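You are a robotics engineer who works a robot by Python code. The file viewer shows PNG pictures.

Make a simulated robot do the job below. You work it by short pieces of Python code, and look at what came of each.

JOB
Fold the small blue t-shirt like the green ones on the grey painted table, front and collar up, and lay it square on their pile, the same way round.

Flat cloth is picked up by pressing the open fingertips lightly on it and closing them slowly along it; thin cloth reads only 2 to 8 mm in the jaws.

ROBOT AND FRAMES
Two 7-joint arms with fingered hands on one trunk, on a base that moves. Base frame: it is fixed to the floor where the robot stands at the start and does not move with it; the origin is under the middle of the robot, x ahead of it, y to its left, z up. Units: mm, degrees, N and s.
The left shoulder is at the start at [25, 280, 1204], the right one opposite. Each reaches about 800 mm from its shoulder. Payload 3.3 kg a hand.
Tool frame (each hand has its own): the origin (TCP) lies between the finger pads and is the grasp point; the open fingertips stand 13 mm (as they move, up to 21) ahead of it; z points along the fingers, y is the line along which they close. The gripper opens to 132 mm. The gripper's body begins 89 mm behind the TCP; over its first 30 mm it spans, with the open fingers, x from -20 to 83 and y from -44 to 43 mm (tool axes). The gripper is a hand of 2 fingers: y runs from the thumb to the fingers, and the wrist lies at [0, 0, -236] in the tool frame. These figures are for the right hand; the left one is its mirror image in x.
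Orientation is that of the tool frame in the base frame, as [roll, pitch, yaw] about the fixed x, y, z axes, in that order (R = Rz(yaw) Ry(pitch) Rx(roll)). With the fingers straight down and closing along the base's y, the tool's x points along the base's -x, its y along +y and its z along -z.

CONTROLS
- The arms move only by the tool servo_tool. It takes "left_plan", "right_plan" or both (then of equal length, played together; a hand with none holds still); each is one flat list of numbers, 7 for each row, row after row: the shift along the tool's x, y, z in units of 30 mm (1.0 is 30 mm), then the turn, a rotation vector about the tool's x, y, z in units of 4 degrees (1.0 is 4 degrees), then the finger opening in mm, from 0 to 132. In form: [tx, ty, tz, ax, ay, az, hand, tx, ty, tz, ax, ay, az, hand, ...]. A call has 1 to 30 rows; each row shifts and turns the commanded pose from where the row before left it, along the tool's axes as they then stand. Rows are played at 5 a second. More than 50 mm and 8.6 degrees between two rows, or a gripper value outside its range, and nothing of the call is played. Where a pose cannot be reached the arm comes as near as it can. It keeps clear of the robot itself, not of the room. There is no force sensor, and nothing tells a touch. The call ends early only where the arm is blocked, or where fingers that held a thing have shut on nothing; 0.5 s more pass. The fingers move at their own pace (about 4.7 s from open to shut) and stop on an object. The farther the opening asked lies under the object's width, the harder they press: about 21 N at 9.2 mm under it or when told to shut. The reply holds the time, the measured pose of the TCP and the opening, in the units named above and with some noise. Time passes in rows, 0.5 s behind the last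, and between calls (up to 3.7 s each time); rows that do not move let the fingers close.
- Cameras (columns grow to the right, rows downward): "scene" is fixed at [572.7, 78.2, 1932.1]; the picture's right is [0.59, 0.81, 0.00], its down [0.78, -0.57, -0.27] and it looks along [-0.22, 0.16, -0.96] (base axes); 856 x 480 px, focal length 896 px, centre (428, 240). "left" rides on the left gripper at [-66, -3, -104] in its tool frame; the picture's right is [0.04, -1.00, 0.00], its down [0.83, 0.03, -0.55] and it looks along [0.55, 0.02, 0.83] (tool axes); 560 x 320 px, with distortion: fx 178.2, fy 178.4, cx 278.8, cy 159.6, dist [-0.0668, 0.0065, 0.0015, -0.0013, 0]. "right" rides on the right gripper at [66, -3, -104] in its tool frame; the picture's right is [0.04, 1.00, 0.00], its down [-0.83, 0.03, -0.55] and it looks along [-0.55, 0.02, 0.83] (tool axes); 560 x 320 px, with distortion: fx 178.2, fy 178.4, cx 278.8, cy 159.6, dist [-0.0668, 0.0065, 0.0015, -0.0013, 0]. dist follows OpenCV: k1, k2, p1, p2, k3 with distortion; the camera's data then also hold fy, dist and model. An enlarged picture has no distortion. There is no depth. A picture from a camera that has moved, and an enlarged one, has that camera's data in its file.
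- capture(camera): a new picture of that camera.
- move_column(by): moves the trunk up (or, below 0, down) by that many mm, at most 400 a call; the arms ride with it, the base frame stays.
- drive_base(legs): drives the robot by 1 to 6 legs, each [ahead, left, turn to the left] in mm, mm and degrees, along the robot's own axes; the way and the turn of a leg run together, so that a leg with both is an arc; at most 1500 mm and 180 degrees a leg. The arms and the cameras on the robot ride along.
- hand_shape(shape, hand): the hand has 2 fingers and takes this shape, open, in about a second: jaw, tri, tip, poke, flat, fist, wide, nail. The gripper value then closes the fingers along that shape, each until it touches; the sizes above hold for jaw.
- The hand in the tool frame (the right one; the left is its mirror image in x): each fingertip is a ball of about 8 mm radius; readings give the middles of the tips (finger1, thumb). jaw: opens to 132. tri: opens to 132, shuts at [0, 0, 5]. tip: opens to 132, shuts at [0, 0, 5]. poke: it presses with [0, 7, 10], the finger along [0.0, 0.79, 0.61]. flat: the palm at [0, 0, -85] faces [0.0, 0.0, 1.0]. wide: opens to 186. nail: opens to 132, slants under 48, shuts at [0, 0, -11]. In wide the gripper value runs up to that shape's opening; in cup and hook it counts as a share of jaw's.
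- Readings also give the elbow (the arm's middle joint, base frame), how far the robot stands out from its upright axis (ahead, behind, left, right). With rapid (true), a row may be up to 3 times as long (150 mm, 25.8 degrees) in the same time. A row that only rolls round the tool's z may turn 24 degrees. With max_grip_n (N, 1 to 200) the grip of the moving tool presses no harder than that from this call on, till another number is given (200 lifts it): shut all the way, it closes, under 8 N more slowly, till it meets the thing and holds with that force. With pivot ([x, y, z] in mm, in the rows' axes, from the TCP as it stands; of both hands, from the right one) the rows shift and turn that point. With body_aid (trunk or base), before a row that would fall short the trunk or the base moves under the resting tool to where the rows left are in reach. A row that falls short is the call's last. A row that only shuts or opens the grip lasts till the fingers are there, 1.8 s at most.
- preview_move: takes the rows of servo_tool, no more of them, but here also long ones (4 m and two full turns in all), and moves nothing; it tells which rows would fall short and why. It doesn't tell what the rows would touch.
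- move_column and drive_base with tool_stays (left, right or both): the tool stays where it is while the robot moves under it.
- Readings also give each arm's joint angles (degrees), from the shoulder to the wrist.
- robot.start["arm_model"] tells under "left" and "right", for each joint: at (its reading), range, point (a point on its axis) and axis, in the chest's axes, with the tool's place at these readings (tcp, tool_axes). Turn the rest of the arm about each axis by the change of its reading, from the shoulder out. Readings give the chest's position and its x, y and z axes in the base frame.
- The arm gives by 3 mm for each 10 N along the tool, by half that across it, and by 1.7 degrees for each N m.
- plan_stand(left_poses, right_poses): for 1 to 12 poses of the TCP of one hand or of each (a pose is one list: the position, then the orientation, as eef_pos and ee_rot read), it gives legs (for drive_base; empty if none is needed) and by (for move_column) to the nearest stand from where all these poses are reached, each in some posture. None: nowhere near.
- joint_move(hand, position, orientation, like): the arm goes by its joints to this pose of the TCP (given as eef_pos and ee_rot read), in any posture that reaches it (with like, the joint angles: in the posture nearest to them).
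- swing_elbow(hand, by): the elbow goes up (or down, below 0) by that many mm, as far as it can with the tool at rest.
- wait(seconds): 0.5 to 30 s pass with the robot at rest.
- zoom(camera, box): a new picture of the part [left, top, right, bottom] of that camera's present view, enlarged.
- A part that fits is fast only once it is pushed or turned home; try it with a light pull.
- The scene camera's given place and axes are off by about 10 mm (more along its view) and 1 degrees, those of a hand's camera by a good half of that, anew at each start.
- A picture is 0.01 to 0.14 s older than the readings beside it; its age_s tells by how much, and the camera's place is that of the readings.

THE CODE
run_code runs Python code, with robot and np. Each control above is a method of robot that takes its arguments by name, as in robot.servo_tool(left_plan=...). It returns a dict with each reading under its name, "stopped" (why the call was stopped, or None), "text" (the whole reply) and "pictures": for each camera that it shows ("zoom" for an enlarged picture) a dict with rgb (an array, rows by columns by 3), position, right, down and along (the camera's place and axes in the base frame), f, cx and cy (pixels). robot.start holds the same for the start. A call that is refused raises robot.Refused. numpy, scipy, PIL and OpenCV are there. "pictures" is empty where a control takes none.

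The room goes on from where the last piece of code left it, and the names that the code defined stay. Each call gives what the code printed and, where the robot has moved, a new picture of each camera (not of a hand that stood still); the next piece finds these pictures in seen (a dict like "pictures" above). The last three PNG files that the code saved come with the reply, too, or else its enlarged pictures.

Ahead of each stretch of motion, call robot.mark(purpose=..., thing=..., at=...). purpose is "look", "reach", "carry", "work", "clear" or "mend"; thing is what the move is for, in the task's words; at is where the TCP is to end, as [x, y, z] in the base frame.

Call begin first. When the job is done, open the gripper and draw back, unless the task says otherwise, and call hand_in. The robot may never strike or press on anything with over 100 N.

Request:
begin()

```text
The code runs in /workdir/runs/start0.
time_s: 0.0
left_eef_pos: [392.1, 423.4, 1068.0]
left_ee_rot: [180.0, -0.1, 180.0]
left_grip_width: 131.9
left_shape: jaw
left_fingertips: [[0.1, 74.3, 4.4], [-0.1, -75.8, 5.7]]
left_joint angles: [134.0, -9.9, 115.8, 93.1, 70.5, 40.8, -80.6]
left_elbow: [247.0, 255.0, 1392.0]
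right_eef_pos: [345.8, 27.4, 1002.9]
right_ee_rot: [179.9, -0.1, 179.9]
right_grip_width: 131.9
right_shape: jaw
right_fingertips: [[0.0, 74.2, 4.9], [-0.2, -73.9, 4.5]]
right_joint angles: [115.4, -16.3, -96.6, 73.1, -83.8, 25.9, 89.7]
right_elbow: [274.0, -171.0, 1312.0]
trunk travel left (down, up): [-485.0, 276.0]
robot x, y, heading: [-0.1, -0.4, 0.1]
stands out: [480.0, 280.0, 510.0, 340.0]
chest position: [9.5, 1.9, 1203.2]
chest axes: [[0.9996, -0.0001, -0.0271], [0.0, 1.0, -0.0016], [0.0271, 0.0016, 0.9996]]
at 0 s; pictures: scene, right, left
```

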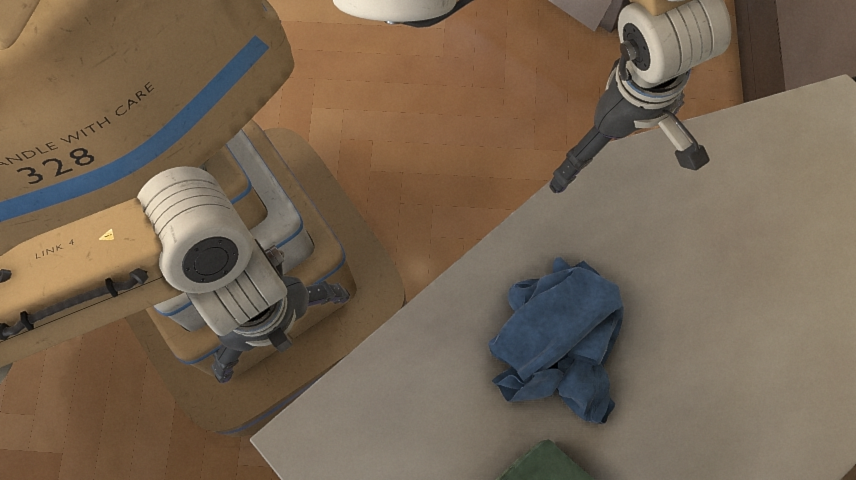

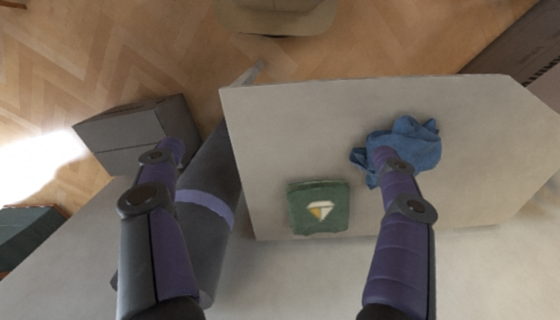

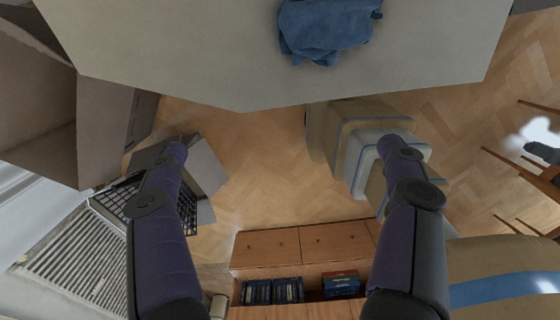

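```python
import json
s=robot.start
print(s.keys())
for k,v in s.items():
    if k not in('pictures',): print(k, v)
for c,p in s['pictures'].items():
    print(c,{k:(v if k!='rgb' else v.shape) for k,v in p.items()})
r=robot.zoom(camera='scene',box=[440,230,700,480])
r=robot.zoom(camera='right',box=[270,160,370,250])
r=robot.zoom(camera='right',box=[200,50,560,280])
```

```text
dict_keys(['stopped', 'text', 'time_s', 'left_eef_pos', 'left_ee_rot', 'left_grip_width', 'left_shape', 'left_fingertips', 'left_joint angles', 'left_elbow', 'right_eef_pos', 'right_ee_rot', 'right_grip_width', 'right_shape', 'right_fingertips', 'right_joint angles', 'right_elbow', 'trunk travel left (down, up)', 'robot x, y, heading', 'stands out', 'chest position', 'chest axes', 'pictures', 'arm_model'])
stopped None
text time_s: 0.0
left_eef_pos: [392.1, 423.4, 1068.0]
left_ee_rot: [180.0, -0.1, 180.0]
left_grip_width: 131.9
left_shape: jaw
left_fingertips: [[0.1, 74.3, 4.4], [-0.1, -75.8, 5.7]]
left_joint angles: [134.0, -9.9, 115.8, 93.1, 70.5, 40.8, -80.6]
left_elbow: [247.0, 255.0, 1392.0]
right_eef_pos: [345.8, 27.4, 1002.9]
right_ee_rot: [179.9, -0.1, 179.9]
right_grip_width: 131.9
right_shape: jaw
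right_fingertips: [[0.0, 74.2, 4.9], [-0.2, -73.9, 4.5]]
right_joint angles: [115.4, -16.3, -96.6, 73.1, -83.8, 25.9, 89.7]
right_elbow: [274.0, -171.0, 1312.0]
trunk travel left (down, up): [-485.0, 276.0]
robot x, y, heading: [-0.1, -0.4, 0.1]
stands out: [480.0, 280.0, 510.0, 340.0]
chest position: [9.5, 1.9, 1203.2]
chest axes: [[0.9996, -0.0001, -0.0271], [0.0, 1.0, -0.0016], [0.0271, 0.0016, 0.9996]]
time_s 0.0
left_eef_pos [392.1, 423.4, 1068.0]
left_ee_rot [180.0, -0.1, 180.0]
left_grip_width 131.9
left_shape jaw
left_fingertips [[0.1, 74.3, 4.4], [-0.1, -75.8, 5.7]]
left_joint angles [134.0, -9.9, 115.8, 93.1, 70.5, 40.8, -80.6]
left_elbow [247.0, 255.0, 1392.0]
right_eef_pos [345.8, 27.4, 1002.9]
right_ee_rot [179.9, -0.1, 179.9]
right_grip_width 131.9
right_shape jaw
right_fingertips [[0.0, 74.2, 4.9], [-0.2, -73.9, 4.5]]
right_joint angles [115.4, -16.3, -96.6, 73.1, -83.8, 25.9, 89.7]
right_elbow [274.0, -171.0, 1312.0]
trunk travel left (down, up) [-485.0, 276.0]
robot x, y, heading [-0.1, -0.4, 0.1]
stands out [480.0, 280.0, 510.0, 340.0]
chest position [9.5, 1.9, 1203.2]
chest axes [[0.9996, -0.0001, -0.0271], [0.0, 1.0, -0.0016], [0.0271, 0.0016, 0.9996]]
arm_model {'left': {'at': [133.99, -9.92, 115.78, 93.06, 70.52, 40.82, -80.56], 'range': [[-66.0, 170.0], [-23.0, 147.0], [-147.0, 147.0], [2.0, 144.0], [-84.0, 84.0], [-115.0, 115.0], [-172.0, 172.0]], 'point': [[15.3, 212.3, 1.2], [15.3, 278.3, 1.3], [77.0, 263.2, 61.3], [232.7, 253.0, 195.5], [327.7, 426.7, 167.4], [374.9, 419.3, 115.1], [376.5, 419.5, 60.2]], 'axis': [[0.0, -1.0, -0.0016], [-0.6973, -0.0012, 0.7168], [-0.7061, 0.1733, -0.6866], [-0.5742, 0.4273, 0.6984], [-0.7272, 0.1256, -0.6748], [0.1631, 0.9866, 0.0079], [-0.0292, -0.0032, 0.9996]], 'slides': [False, False, False, False, False, False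, False], 'tcp': [381.8, 420.1, -121.1], 'tool_axes': [[-0.9996, -0.0008, -0.0292], [-0.0009, 1.0, 0.0031], [0.0292, 0.0032, -0.9996]]}, 'right': {'at': [115.42, -16.33, -96.56, 73.08, -83.76, 25.91, 89.69], 'range': [[-66.0, 170.0], [-23.0, 147.0], [-147.0, 147.0], [2.0, 144.0], [-84.0, 84.0], [-115.0, 115.0], [-172.0, 172.0]], 'point': [[15.3, -216.1, 0.5], [15.3, -282.1, 0.4], [90.9, -257.6, 36.8], [261.5, -173.4, 115.2], [298.1, 23.2, 110.1], [330.9, 23.2, 47.4], [332.4, 23.4, -7.6]], 'axis': [[0.0, -1.0, -0.0016], [0.4328, 0.0014, -0.9015], [0.8651, 0.2805, 0.4157], [-0.4589, 0.1082, 0.8819], [0.8866, -0.0091, 0.4625], [0.0079, 1.0, 0.0046], [0.0285, 0.0044, -0.9996]], 'slides': [False, False, False, False, False, False, False], 'tcp': [337.6, 24.2, -188.9], 'tool_axes': [[-0.9996, 0.0025, -0.0285], [0.0024, 1.0, 0.0045], [0.0285, 0.0044, -0.9996]]}}
scene {'position': array([ 572.7,   78.2, 1932.1]), 'right': array([0.5884, 0.8086, 0.    ]), 'down': array([ 0.7776, -0.5659, -0.2739]), 'along': array([-0.2215,  0.1612, -0.9618]), 'f': 895.7, 'cx': 428.0, 'cy': 240.0, 'age_s': 0.08, 'rgb': (480, 856, 3)}
right {'position': array([ 279.8,   24.7, 1107. ]), 'right': array([-0.0384,  0.9993,  0.0013]), 'down': array([0.8348, 0.0313, 0.5496]), 'along': array([ 0.5492,  0.0222, -0.8354]), 'f': 178.2, 'cx': 278.8, 'cy': 159.6, 'fy': 178.4, 'dist': array([-0.0668,  0.0065,  0.0015, -0.0013,  0.    ]), 'model': 'radial', 'age_s': 0.042, 'rgb': (320, 560, 3)}
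left {'position': array([ 458.1,  421.2, 1171.8]), 'right': array([-4.020e-02, -9.992e-01,  1.000e-04]), 'down': array([-0.8309,  0.0334,  0.5554]), 'along': array([-0.5549,  0.0223, -0.8316]), 'f': 178.2, 'cx': 278.8, 'cy': 159.6, 'fy': 178.4, 'dist': array([-0.0668,  0.0065,  0.0015, -0.0013,  0.    ]), 'model': 'radial', 'age_s': 0.034, 'rgb': (320, 560, 3)}
at 0 s; pictures: 002_zoom.png, 003_zoom.png, 004_zoom.png
```

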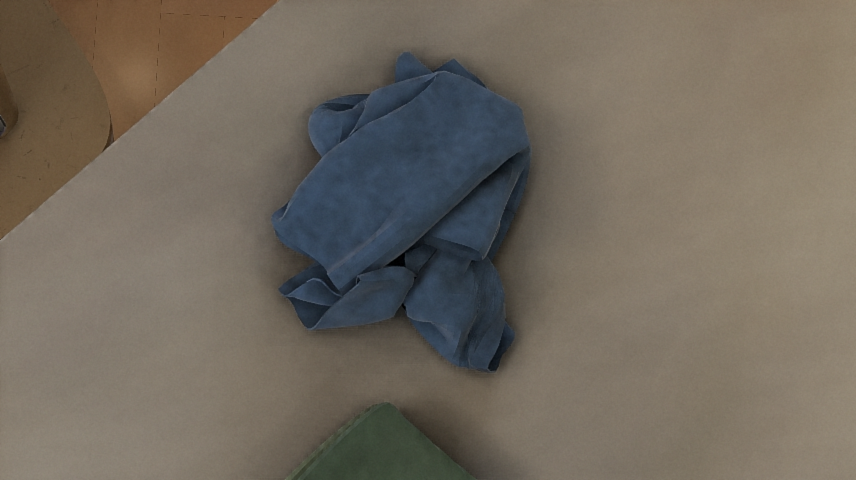

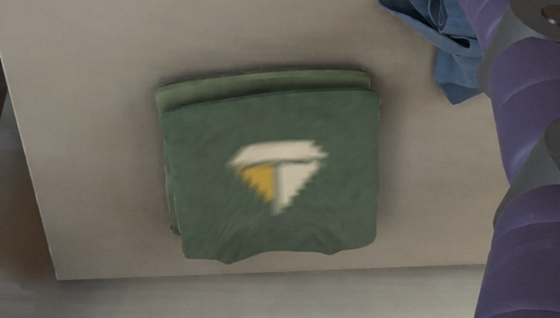

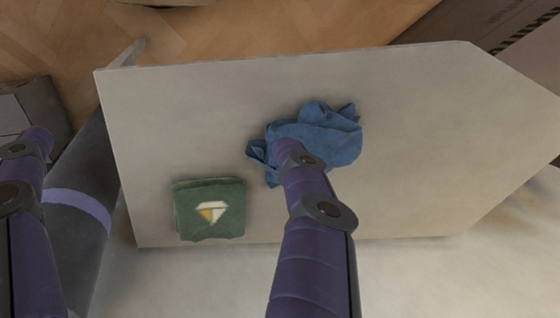

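```python
import cv2
from PIL import Image
from scipy.spatial.transform import Rotation as Rot
def ray(p,u,v):
    f=p['f']; 
    if 'dist' in p and p.get('dist') is not None:
        K=np.array([[f,0,p['cx']],[0,p.get('fy',f),p['cy']],[0,0,1.]])
        x,y=cv2.undistortPointsIter(np.array([[[u,v]]],float),K,np.array(p['dist'],float),None,None,(3,100,1e-9))[0,0]
    else:
        x,y=(u-p['cx'])/f,(v-p['cy'])/p.get('fy',f)
    d=x*np.array(p['right'])+y*np.array(p['down'])+np.array(p['along'])
    return np.array(p['position'],float),d/np.linalg.norm(d)
def onz(p,u,v,z):
    o,d=ray(p,u,v); return o+d*(z-o[2])/d[2]
def tri(*obs):
    A=np.zeros((3,3));b=np.zeros(3);rs=[]
    for p,u,v in obs:
        o,d=ray(p,u,v);M=np.eye(3)-np.outer(d,d);A+=M;b+=M@o;rs.append((o,M))
    x=np.linalg.solve(A,b)
    return x.round(1),[round(float(np.linalg.norm(M@(x-o))),1) for o,M in rs]
def proj(p,X):
    X=np.asarray(X,float)-np.array(p['position'])
    c=np.stack([X@np.array(p['right']),X@np.array(p['down']),X@np.array(p['along'])],-1)
    x=c[...,0]/c[...,2];y=c[...,1]/c[...,2]
    if p.get('dist') is not None:
        k1,k2,p1,p2,k3=p['dist'];r2=x*x+y*y
        rad=1+k1*r2+k2*r2*r2+k3*r2**3
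        x,y=x*rad+2*p1*x*y+p2*(r2+2*x*x),y*rad+p1*(r2+2*y*y)+2*p2*x*y
    return np.stack([p['f']*x+p['cx'],p.get('fy',p['f'])*y+p['cy']],-1)
P0=robot.start['pictures']
for c in P0:
    Image.fromarray(P0[c]['rgb']).resize((P0[c]['rgb'].shape[1]*3,P0[c]['rgb'].shape[0]*3),Image.BICUBIC).save(f's_{c}.png')
print(tri((P0['scene'],251,438),(P0['right'],220,89),(P0['left'],484,81)))
print(tri((P0['scene'],251,438),(P0['right'],220,89)))
print(tri((P0['scene'],251,438),(P0['left'],484,81)))
```

```text
(array([373.2, -80.1, 735.5]), [14.3, 17.3, 10.2])
(array([368.7, -81.9, 716.9]), [14.5, 14.5])
(array([383.5, -64.2, 754.9]), [1.8, 1.8])
at 0 s; pictures: s_right.png, s_left.png
```

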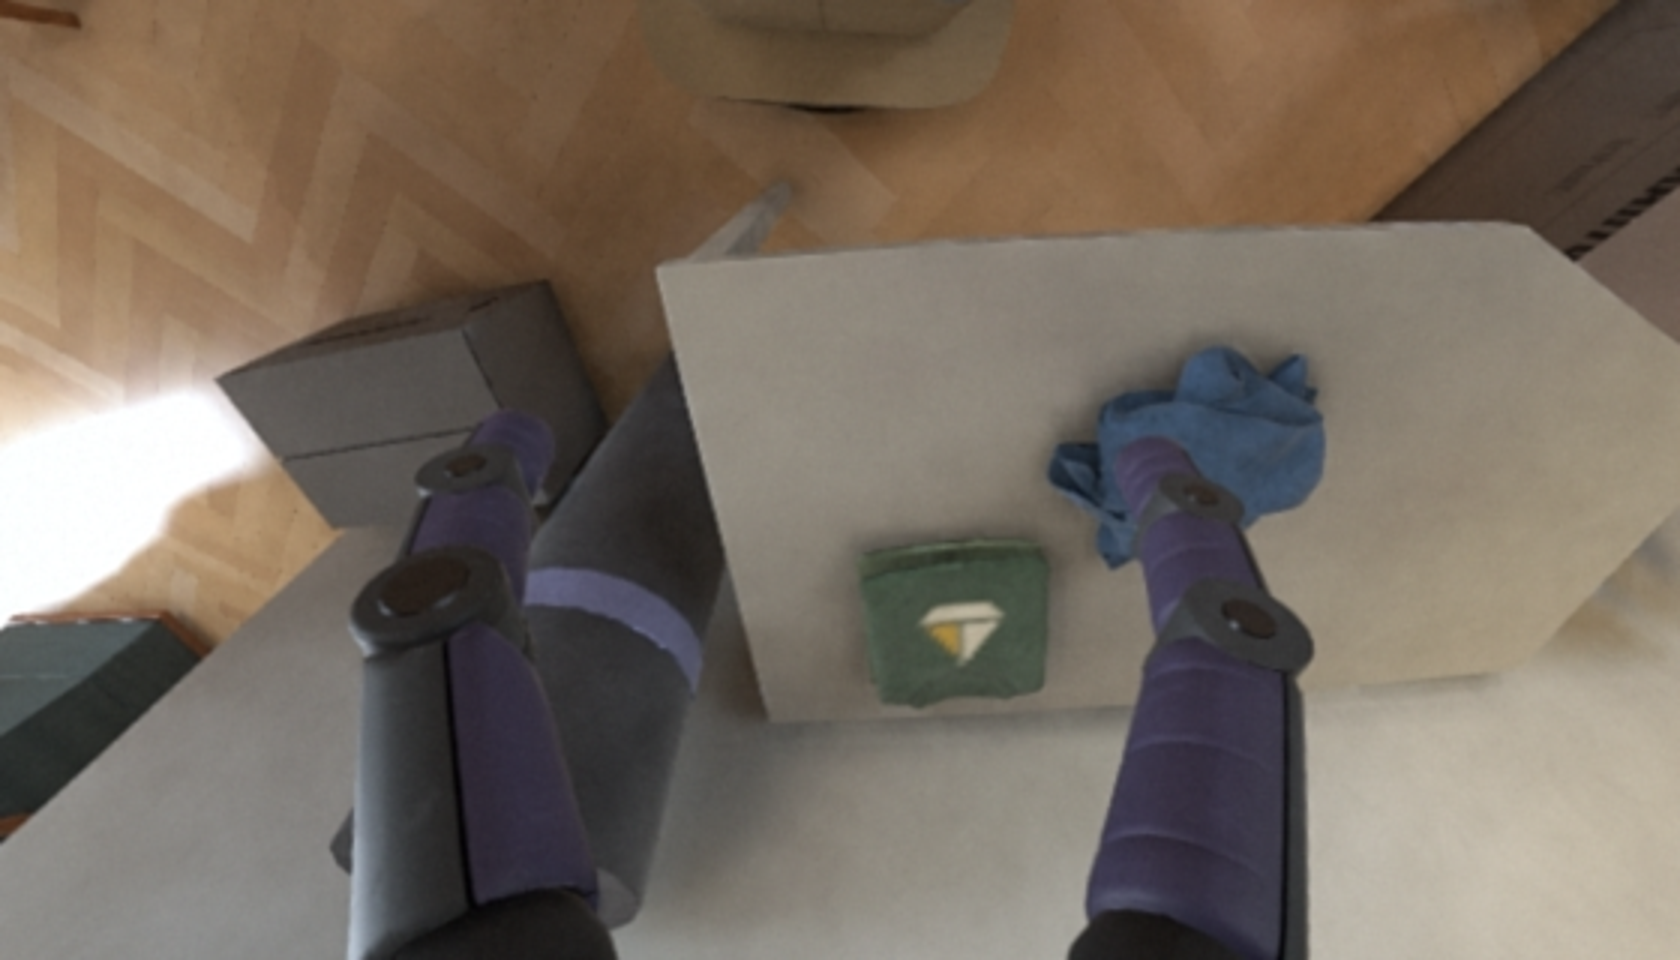

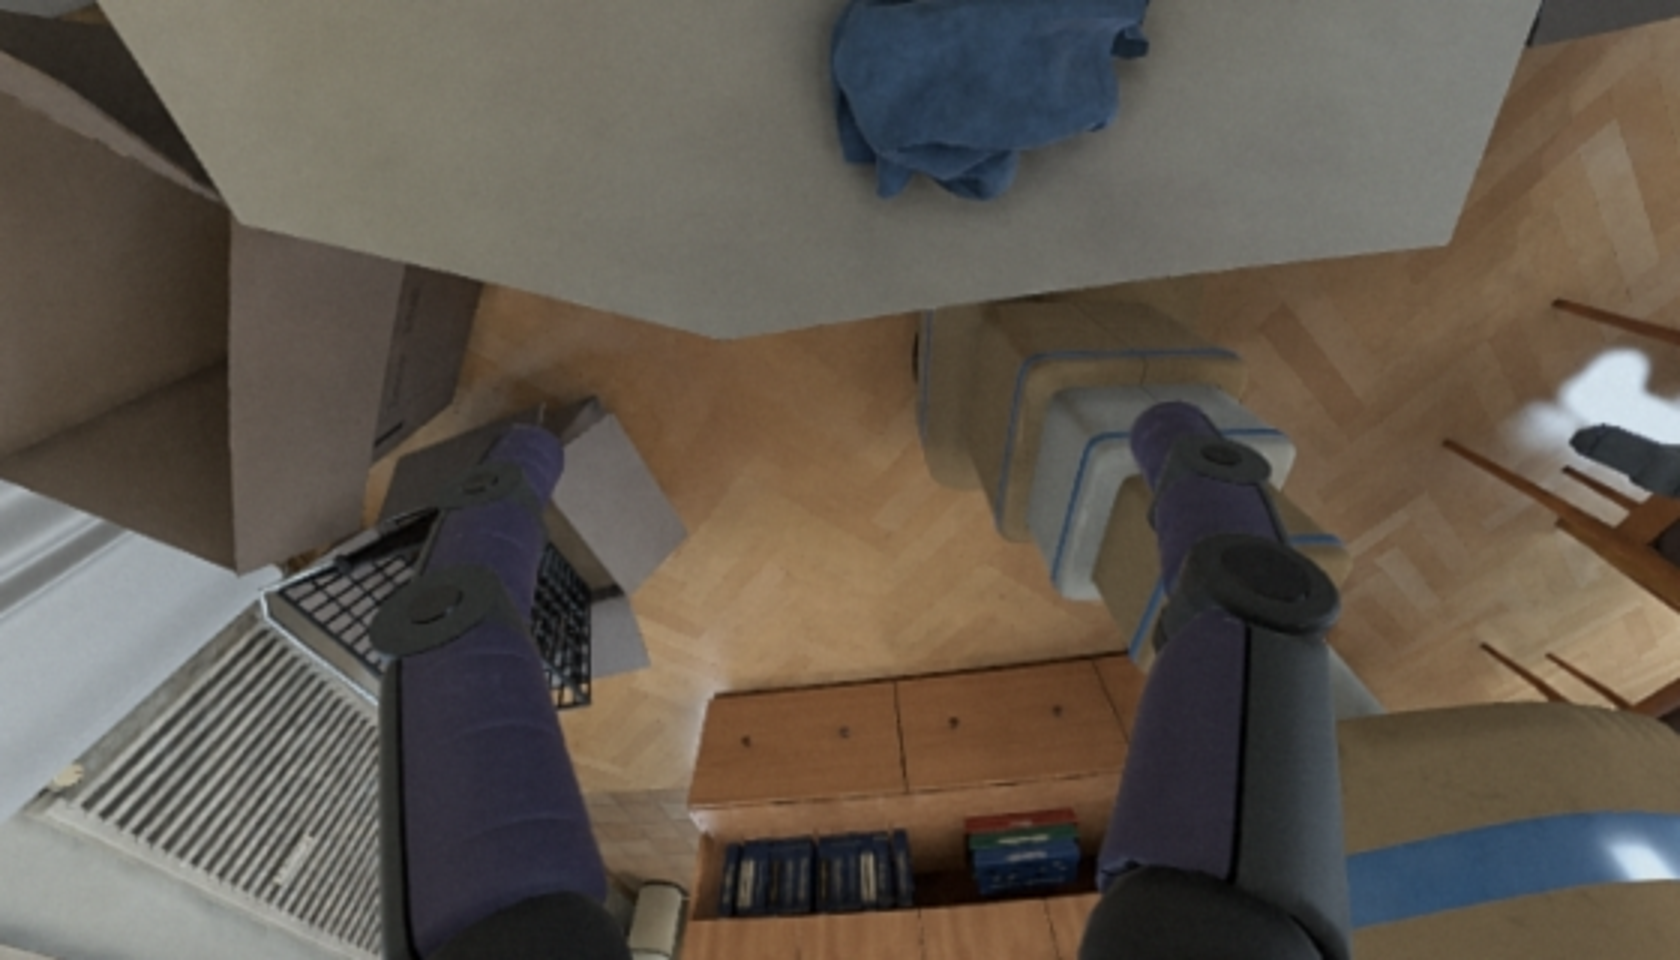

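```python
def ortho(p,z,x0=250,x1=1050,y0=-200,y1=950,s=1.0):
    # picture: up = +x, left = +y
    xs=np.arange(x1,x0,-1/s);ys=np.arange(y1,y0,-1/s)
    X,Y=np.meshgrid(xs,ys,indexing='ij')
    P=np.stack([X,Y,np.full_like(X,z)],-1)
    uv=proj(p,P).astype(np.float32)
    dep=(P-np.array(p['position']))@np.array(p['along'])
    dd=np.linalg.norm(P-np.array(p['position']),axis=-1)
    uv[(dep/dd)<0.4]=-10
    im=cv2.remap(np.ascontiguousarray(p['rgb']),uv[...,0],uv[...,1],cv2.INTER_CUBIC)
    return im
def grid(im,x0,x1,y0,y1,s,step=100,col=(255,255,0)):
    im=im.copy();ov=im.copy()
    for x in range(int(np.ceil(x0/step)*step),int(x1)+1,step):
        r=int((x1-x)*s);cv2.line(ov,(0,r),(im.shape[1],r),col,1)
    for y in range(int(np.ceil(y0/step)*step),int(y1)+1,step):
        c=int((y1-y)*s);cv2.line(ov,(c,0),(c,im.shape[0]),col,1)
    im=cv2.addWeighted(im,0.7,ov,0.3,0)
    for x in range(int(np.ceil(x0/step)*step),int(x1)+1,step):
        r=int((x1-x)*s);cv2.putText(im,str(x),(2,r-2),0,0.4,col,1)
    for y in range(int(np.ceil(y0/step)*step),int(y1)+1,step):
        c=int((y1-y)*s);cv2.putText(im,str(y),(c+2,12),0,0.4,col,1)
    return im
def og(p,z,name,x0=250,x1=1050,y0=-200,y1=950,s=1.0,step=100,gain=1.0):
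    im=ortho(p,z,x0,x1,y0,y1,s)
    im=np.clip(im.astype(float)*gain,0,255).astype(np.uint8)
    Image.fromarray(grid(im,x0,x1,y0,y1,s,step)).save(name)
for c in P0: og(P0[c],745,f'o_{c}.png',x1=1150,y1=1100)
print(tri((P0['right'],508.3,75.3),(P0['left'],241.7,113.3)))
print(tri((P0['scene'],845,76),(P0['left'],79.3,74)))
```

```text
(array([298.1, 527.3, 720. ]), [7.8, 7.8])
(array([440.3, 962.9, 677.2]), [8.7, 8.7])
at 0 s; pictures: o_scene.png, o_right.png, o_left.png
```

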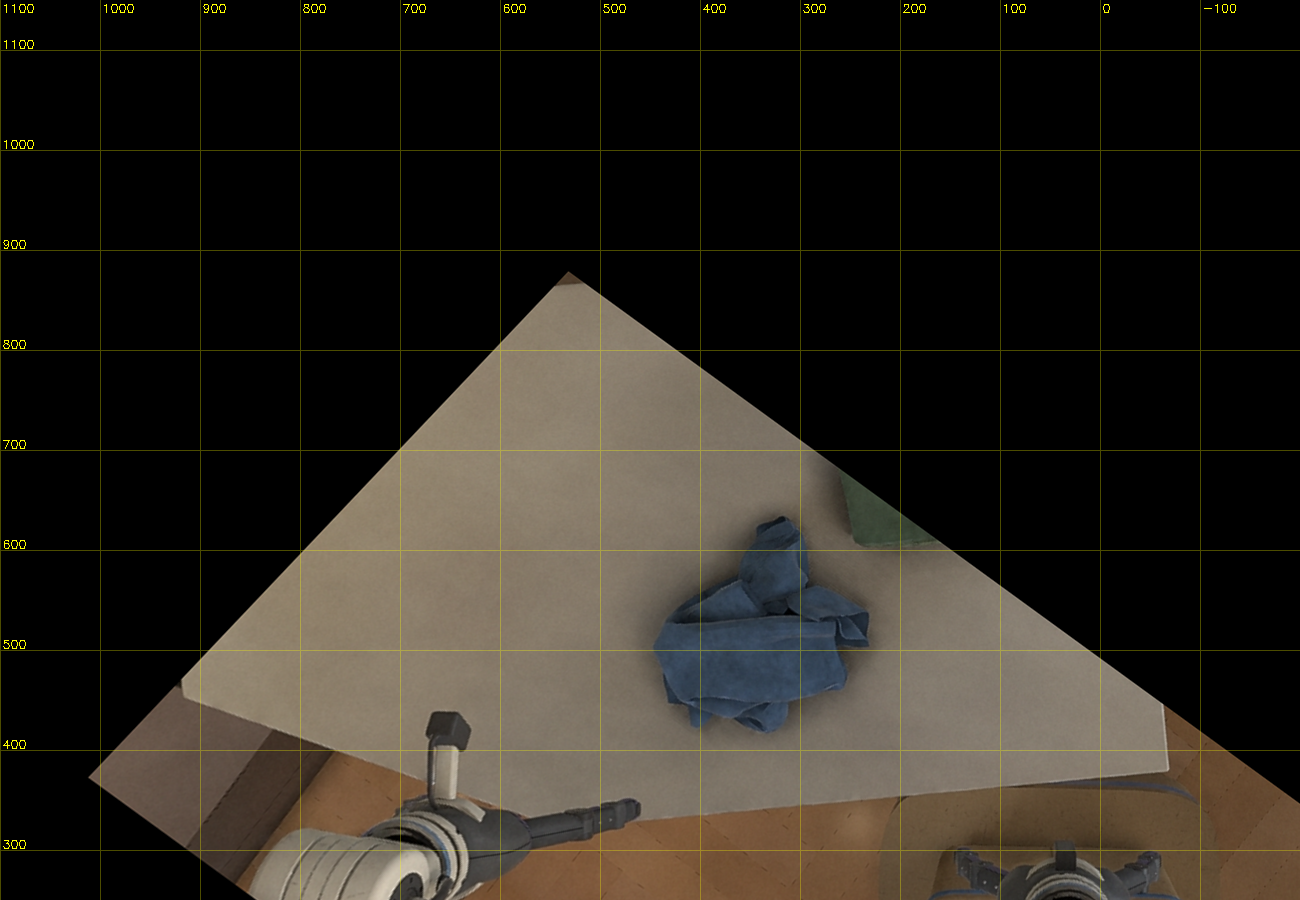

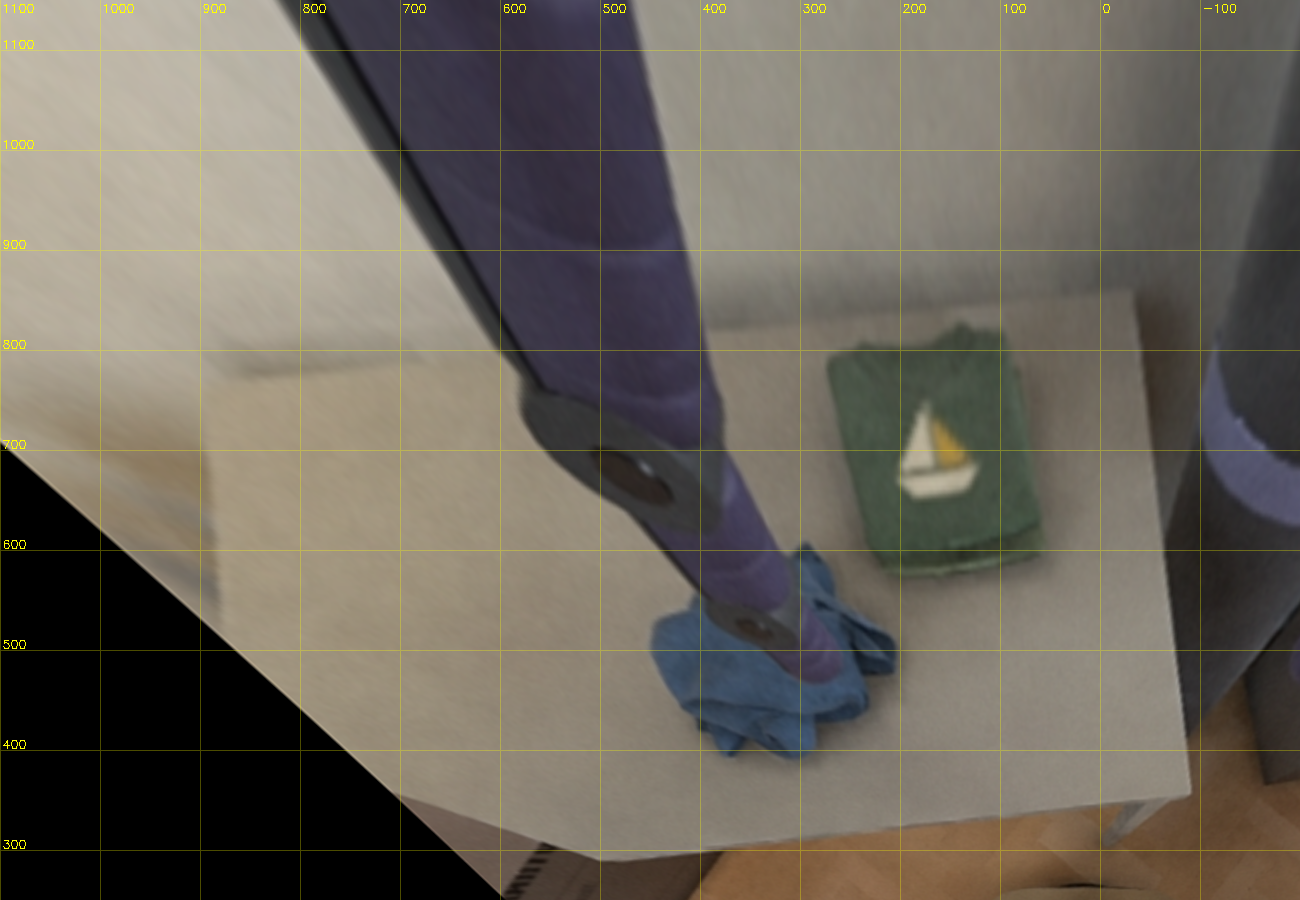

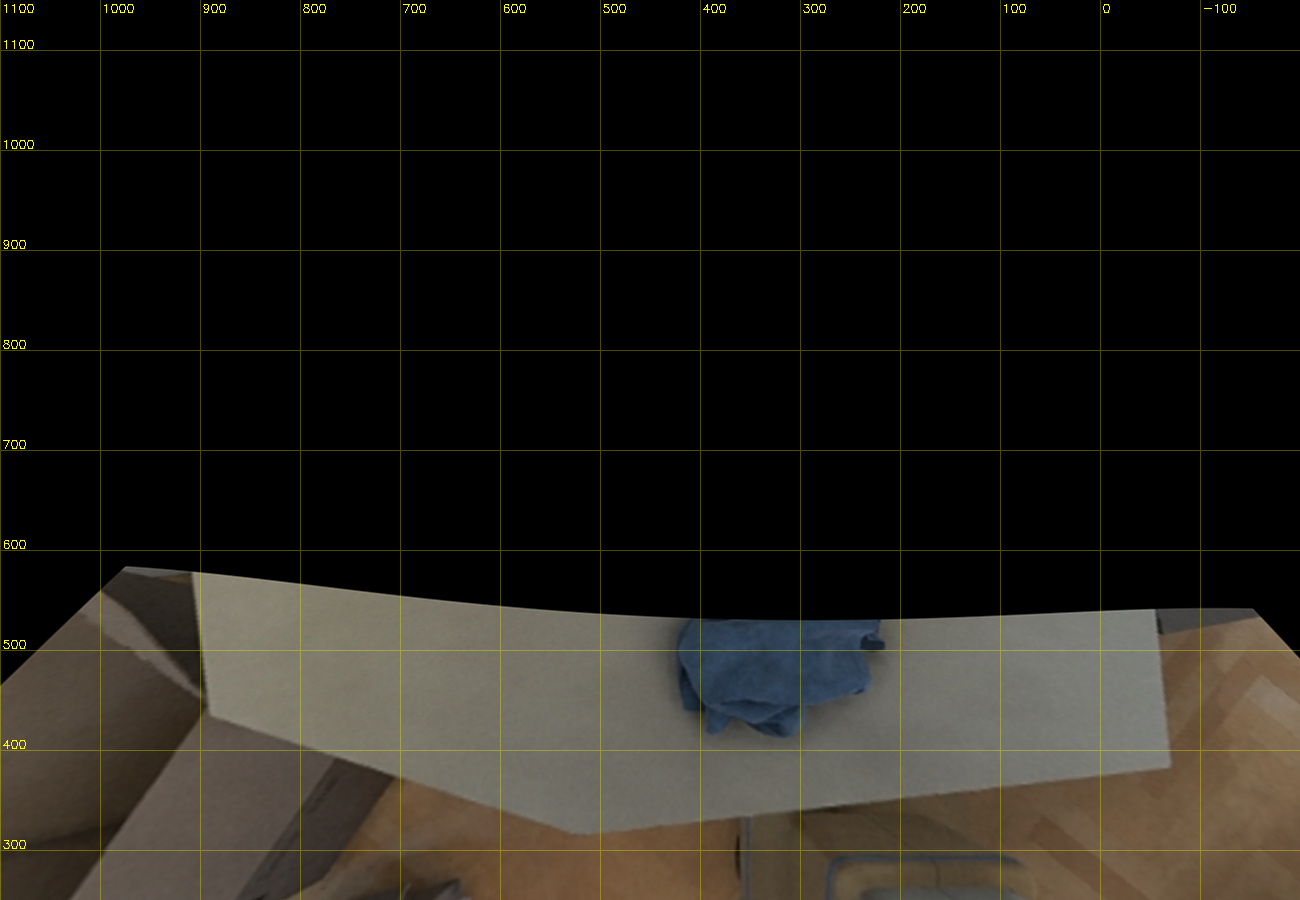

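```python
def zsave(cam,box,name,gain=1.6,up=1.5,gamma=1.0):
    r=robot.zoom(camera=cam,box=box);p=r['pictures']['zoom']
    im=np.clip(255*(p['rgb']/255.*gain)**gamma,0,255).astype(np.uint8)
    if up!=1: im=cv2.resize(im,None,fx=up,fy=up,interpolation=cv2.INTER_CUBIC)
    Image.fromarray(im).save(name);return p
z1=zsave('scene',[480,250,640,340],'z1.png',2.2)
z2=zsave('scene',[480,335,640,425],'z2.png',2.2)
og(P0['left'],0,'floor.png',x0=-900,x1=700,y0=-700,y1=1700,s=0.55,step=200)
print({k:v for k,v in z1.items() if k!='rgb'})
```

```text
{'position': array([ 572.7,   78.2, 1932.1]), 'right': array([0.5884, 0.8086, 0.    ]), 'down': array([ 0.7776, -0.5659, -0.2739]), 'along': array([-0.2215,  0.1612, -0.9618]), 'f': 4777.0, 'cx': -276.0, 'cy': -53.3, 'age_s': 0.08}
at 0 s; pictures: z1.png, z2.png, floor.png
```

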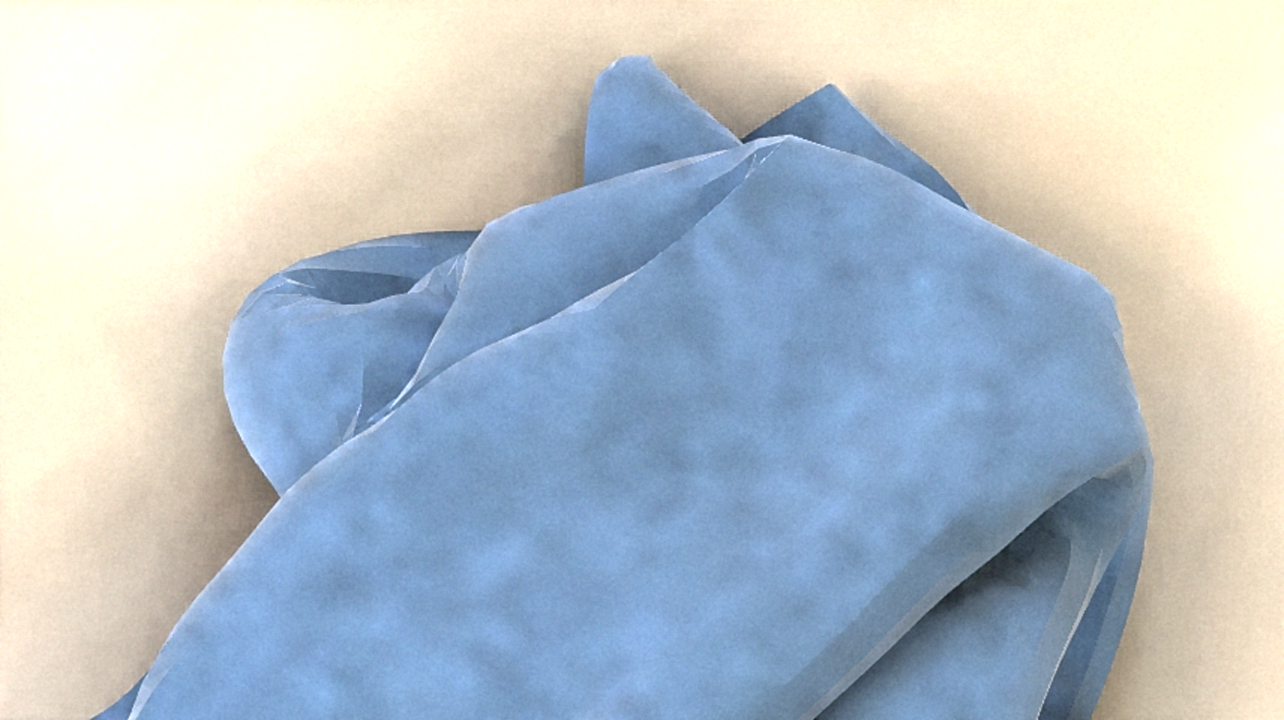

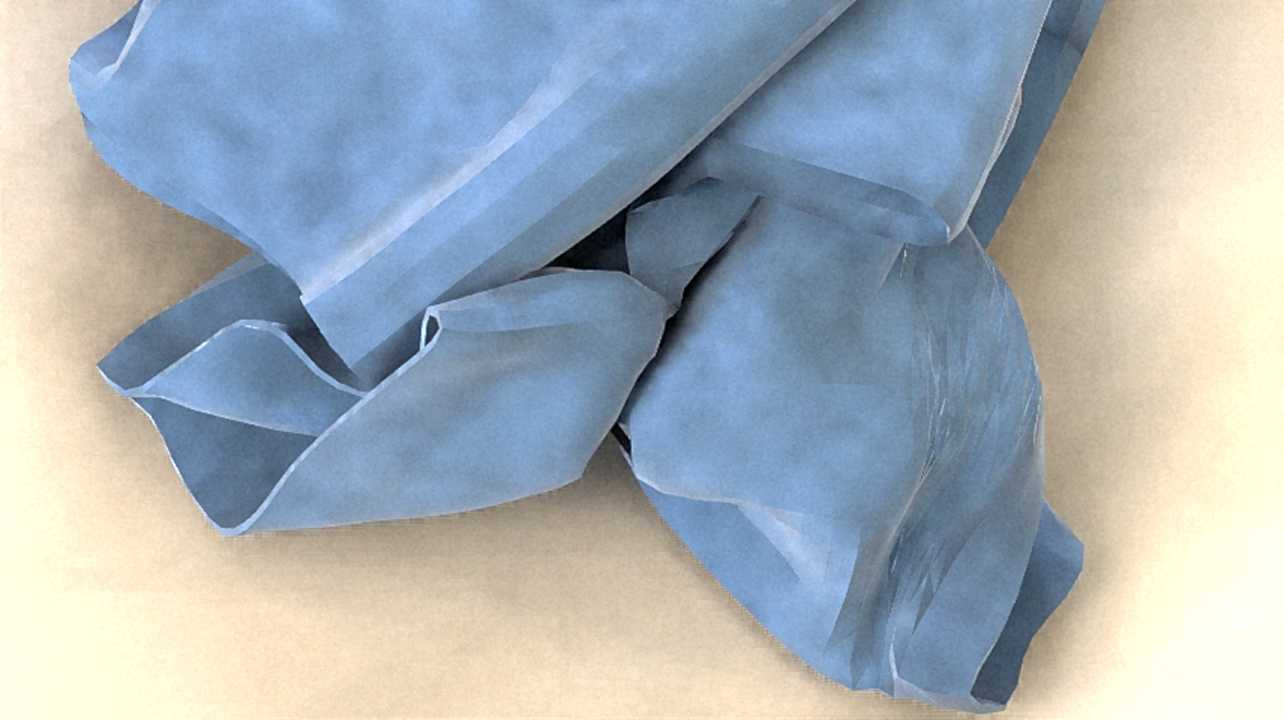

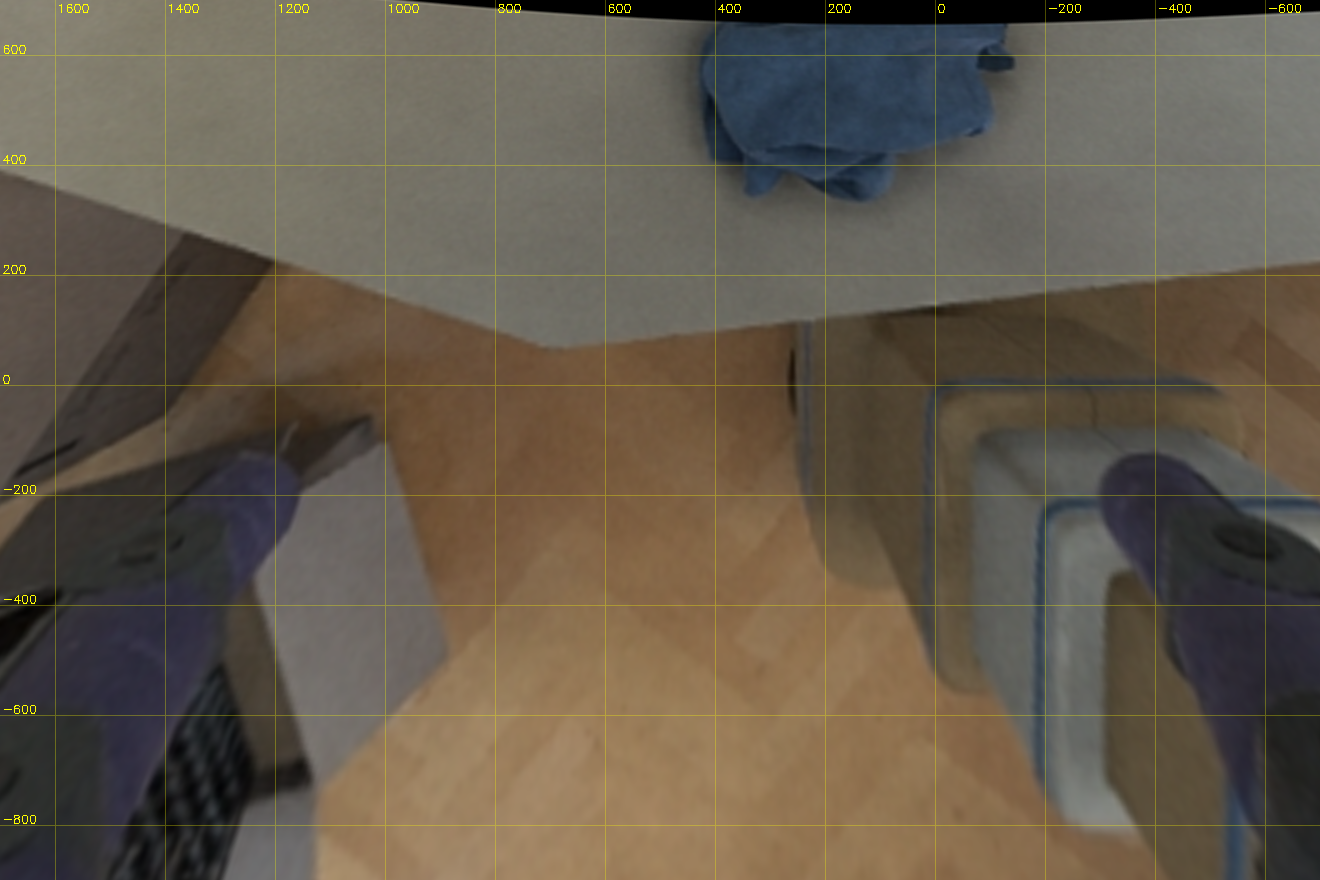

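```python
z3=zsave('right',[340,110,450,195],'z3.png',1.7,2.2)
z4=zsave('left',[270,0,390,70],'z4.png',1.9,2.2)
z5=zsave('right',[275,172,365,242],'z5.png',1.6,2.2)
print({k:v for k,v in z5.items() if k!='rgb'})
```

```text
{'position': array([ 279.8,   24.7, 1107. ]), 'right': array([-0.0384,  0.9993,  0.0013]), 'down': array([0.8348, 0.0313, 0.5496]), 'along': array([ 0.5492,  0.0222, -0.8354]), 'f': 783.8, 'cx': 92.7, 'cy': -54.5, 'age_s': 0.042}
at 0 s; pictures: z3.png, z4.png, z5.png
```

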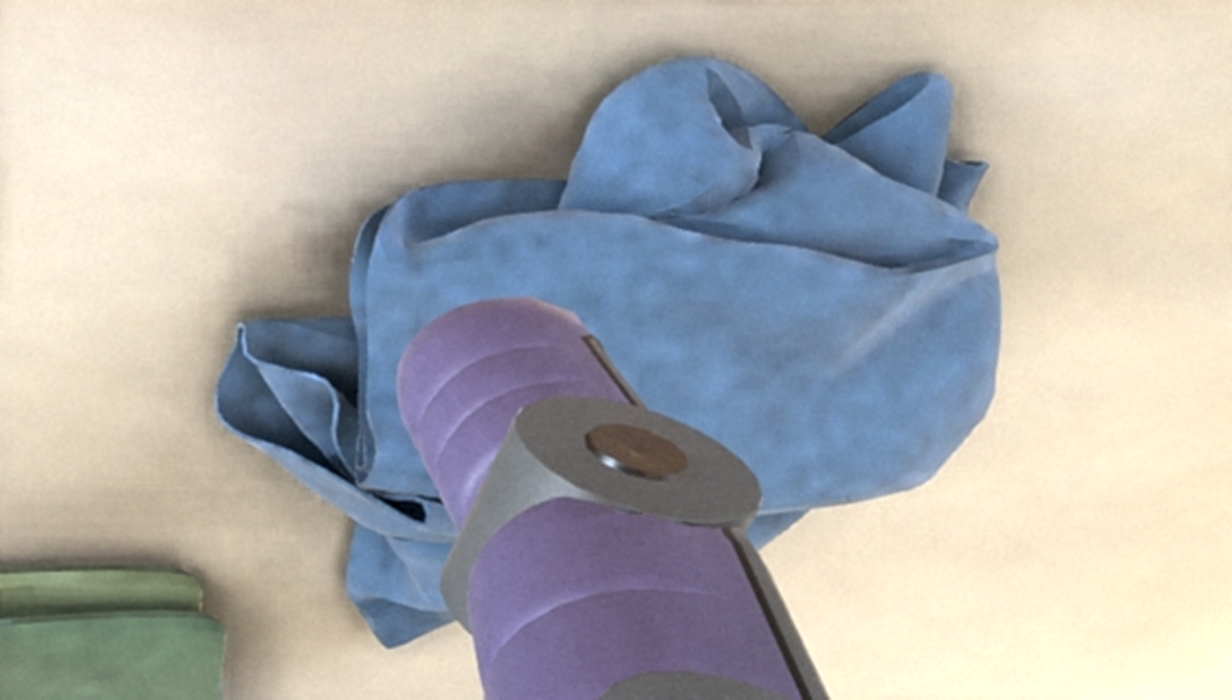

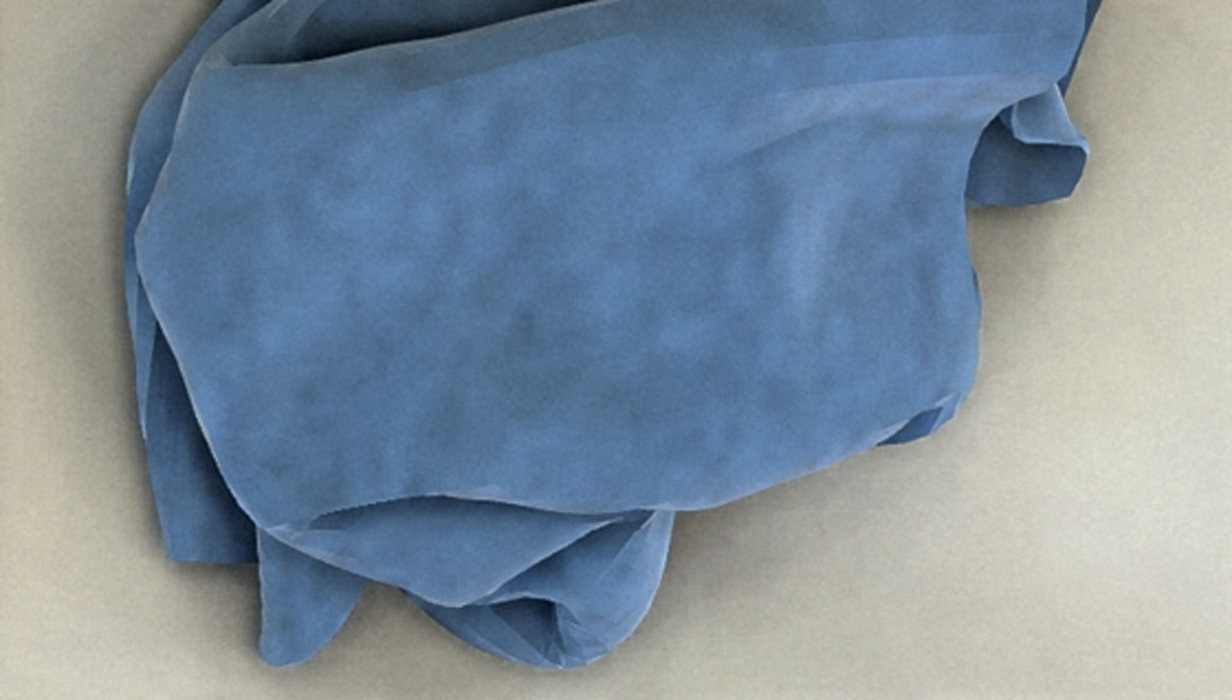

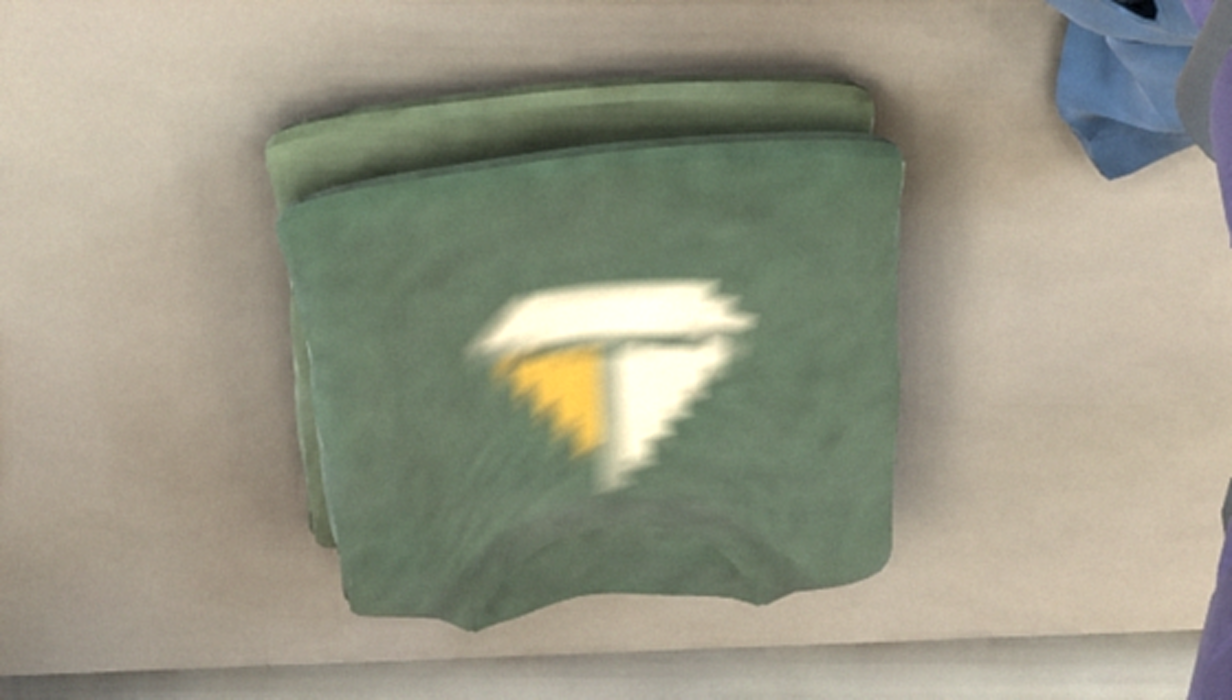

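```python
def zz(cam,box):
    return robot.zoom(camera=cam,box=box)['pictures']['zoom']
def tile(ims,ncol):
    h=max(i.shape[0] for i in ims);w=max(i.shape[1] for i in ims)
    n=len(ims);nr=(n+ncol-1)//ncol
    T=np.zeros((nr*h,ncol*w,3),np.uint8)
    for k,i in enumerate(ims): T[(k//ncol)*h:(k//ncol)*h+i.shape[0],(k%ncol)*w:(k%ncol)*w+i.shape[1]]=i
    return T
def gn(im,g): return np.clip(im*float(g),0,255).astype(np.uint8)
ZS=[zz('scene',[190,365,333,445]),zz('scene',[250,250,393,330]),zz('scene',[510,130,653,210]),zz('scene',[713,50,856,130])]
ZH=[zz('right',[175,62,268,115]),zz('right',[460,50,553,103]),zz('left',[440,55,533,108]),zz('left',[195,87,288,140]),zz('left',[35,48,128,101]),zz('right',[210,210,303,263])]
def tips(r,h):
    R=Rot.from_euler('xyz',r[h+'_ee_rot'],degrees=True).as_matrix()
    return np.array(r[h+'_eef_pos'])+np.array(r[h+'_fingertips'])@R.T
ims=[]
for p in ZS:
    im=gn(p['rgb'],1.7)
    for h in('left','right'):
        for t in tips(robot.start,h):
            u,v=proj(p,t)
            if abs(u)<3000 and abs(v)<3000: cv2.circle(im,(int(u),int(v)),int(8*p['f']/np.linalg.norm(t-p['position'])),(255,0,0),1)
    ims.append(im)
Image.fromarray(tile(ims,2)).save('a.png')
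Image.fromarray(tile([gn(p['rgb'],1.5) for p in ZH],3)).save('b.png')
```

```text
at 0 s; pictures: a.png, b.png
```

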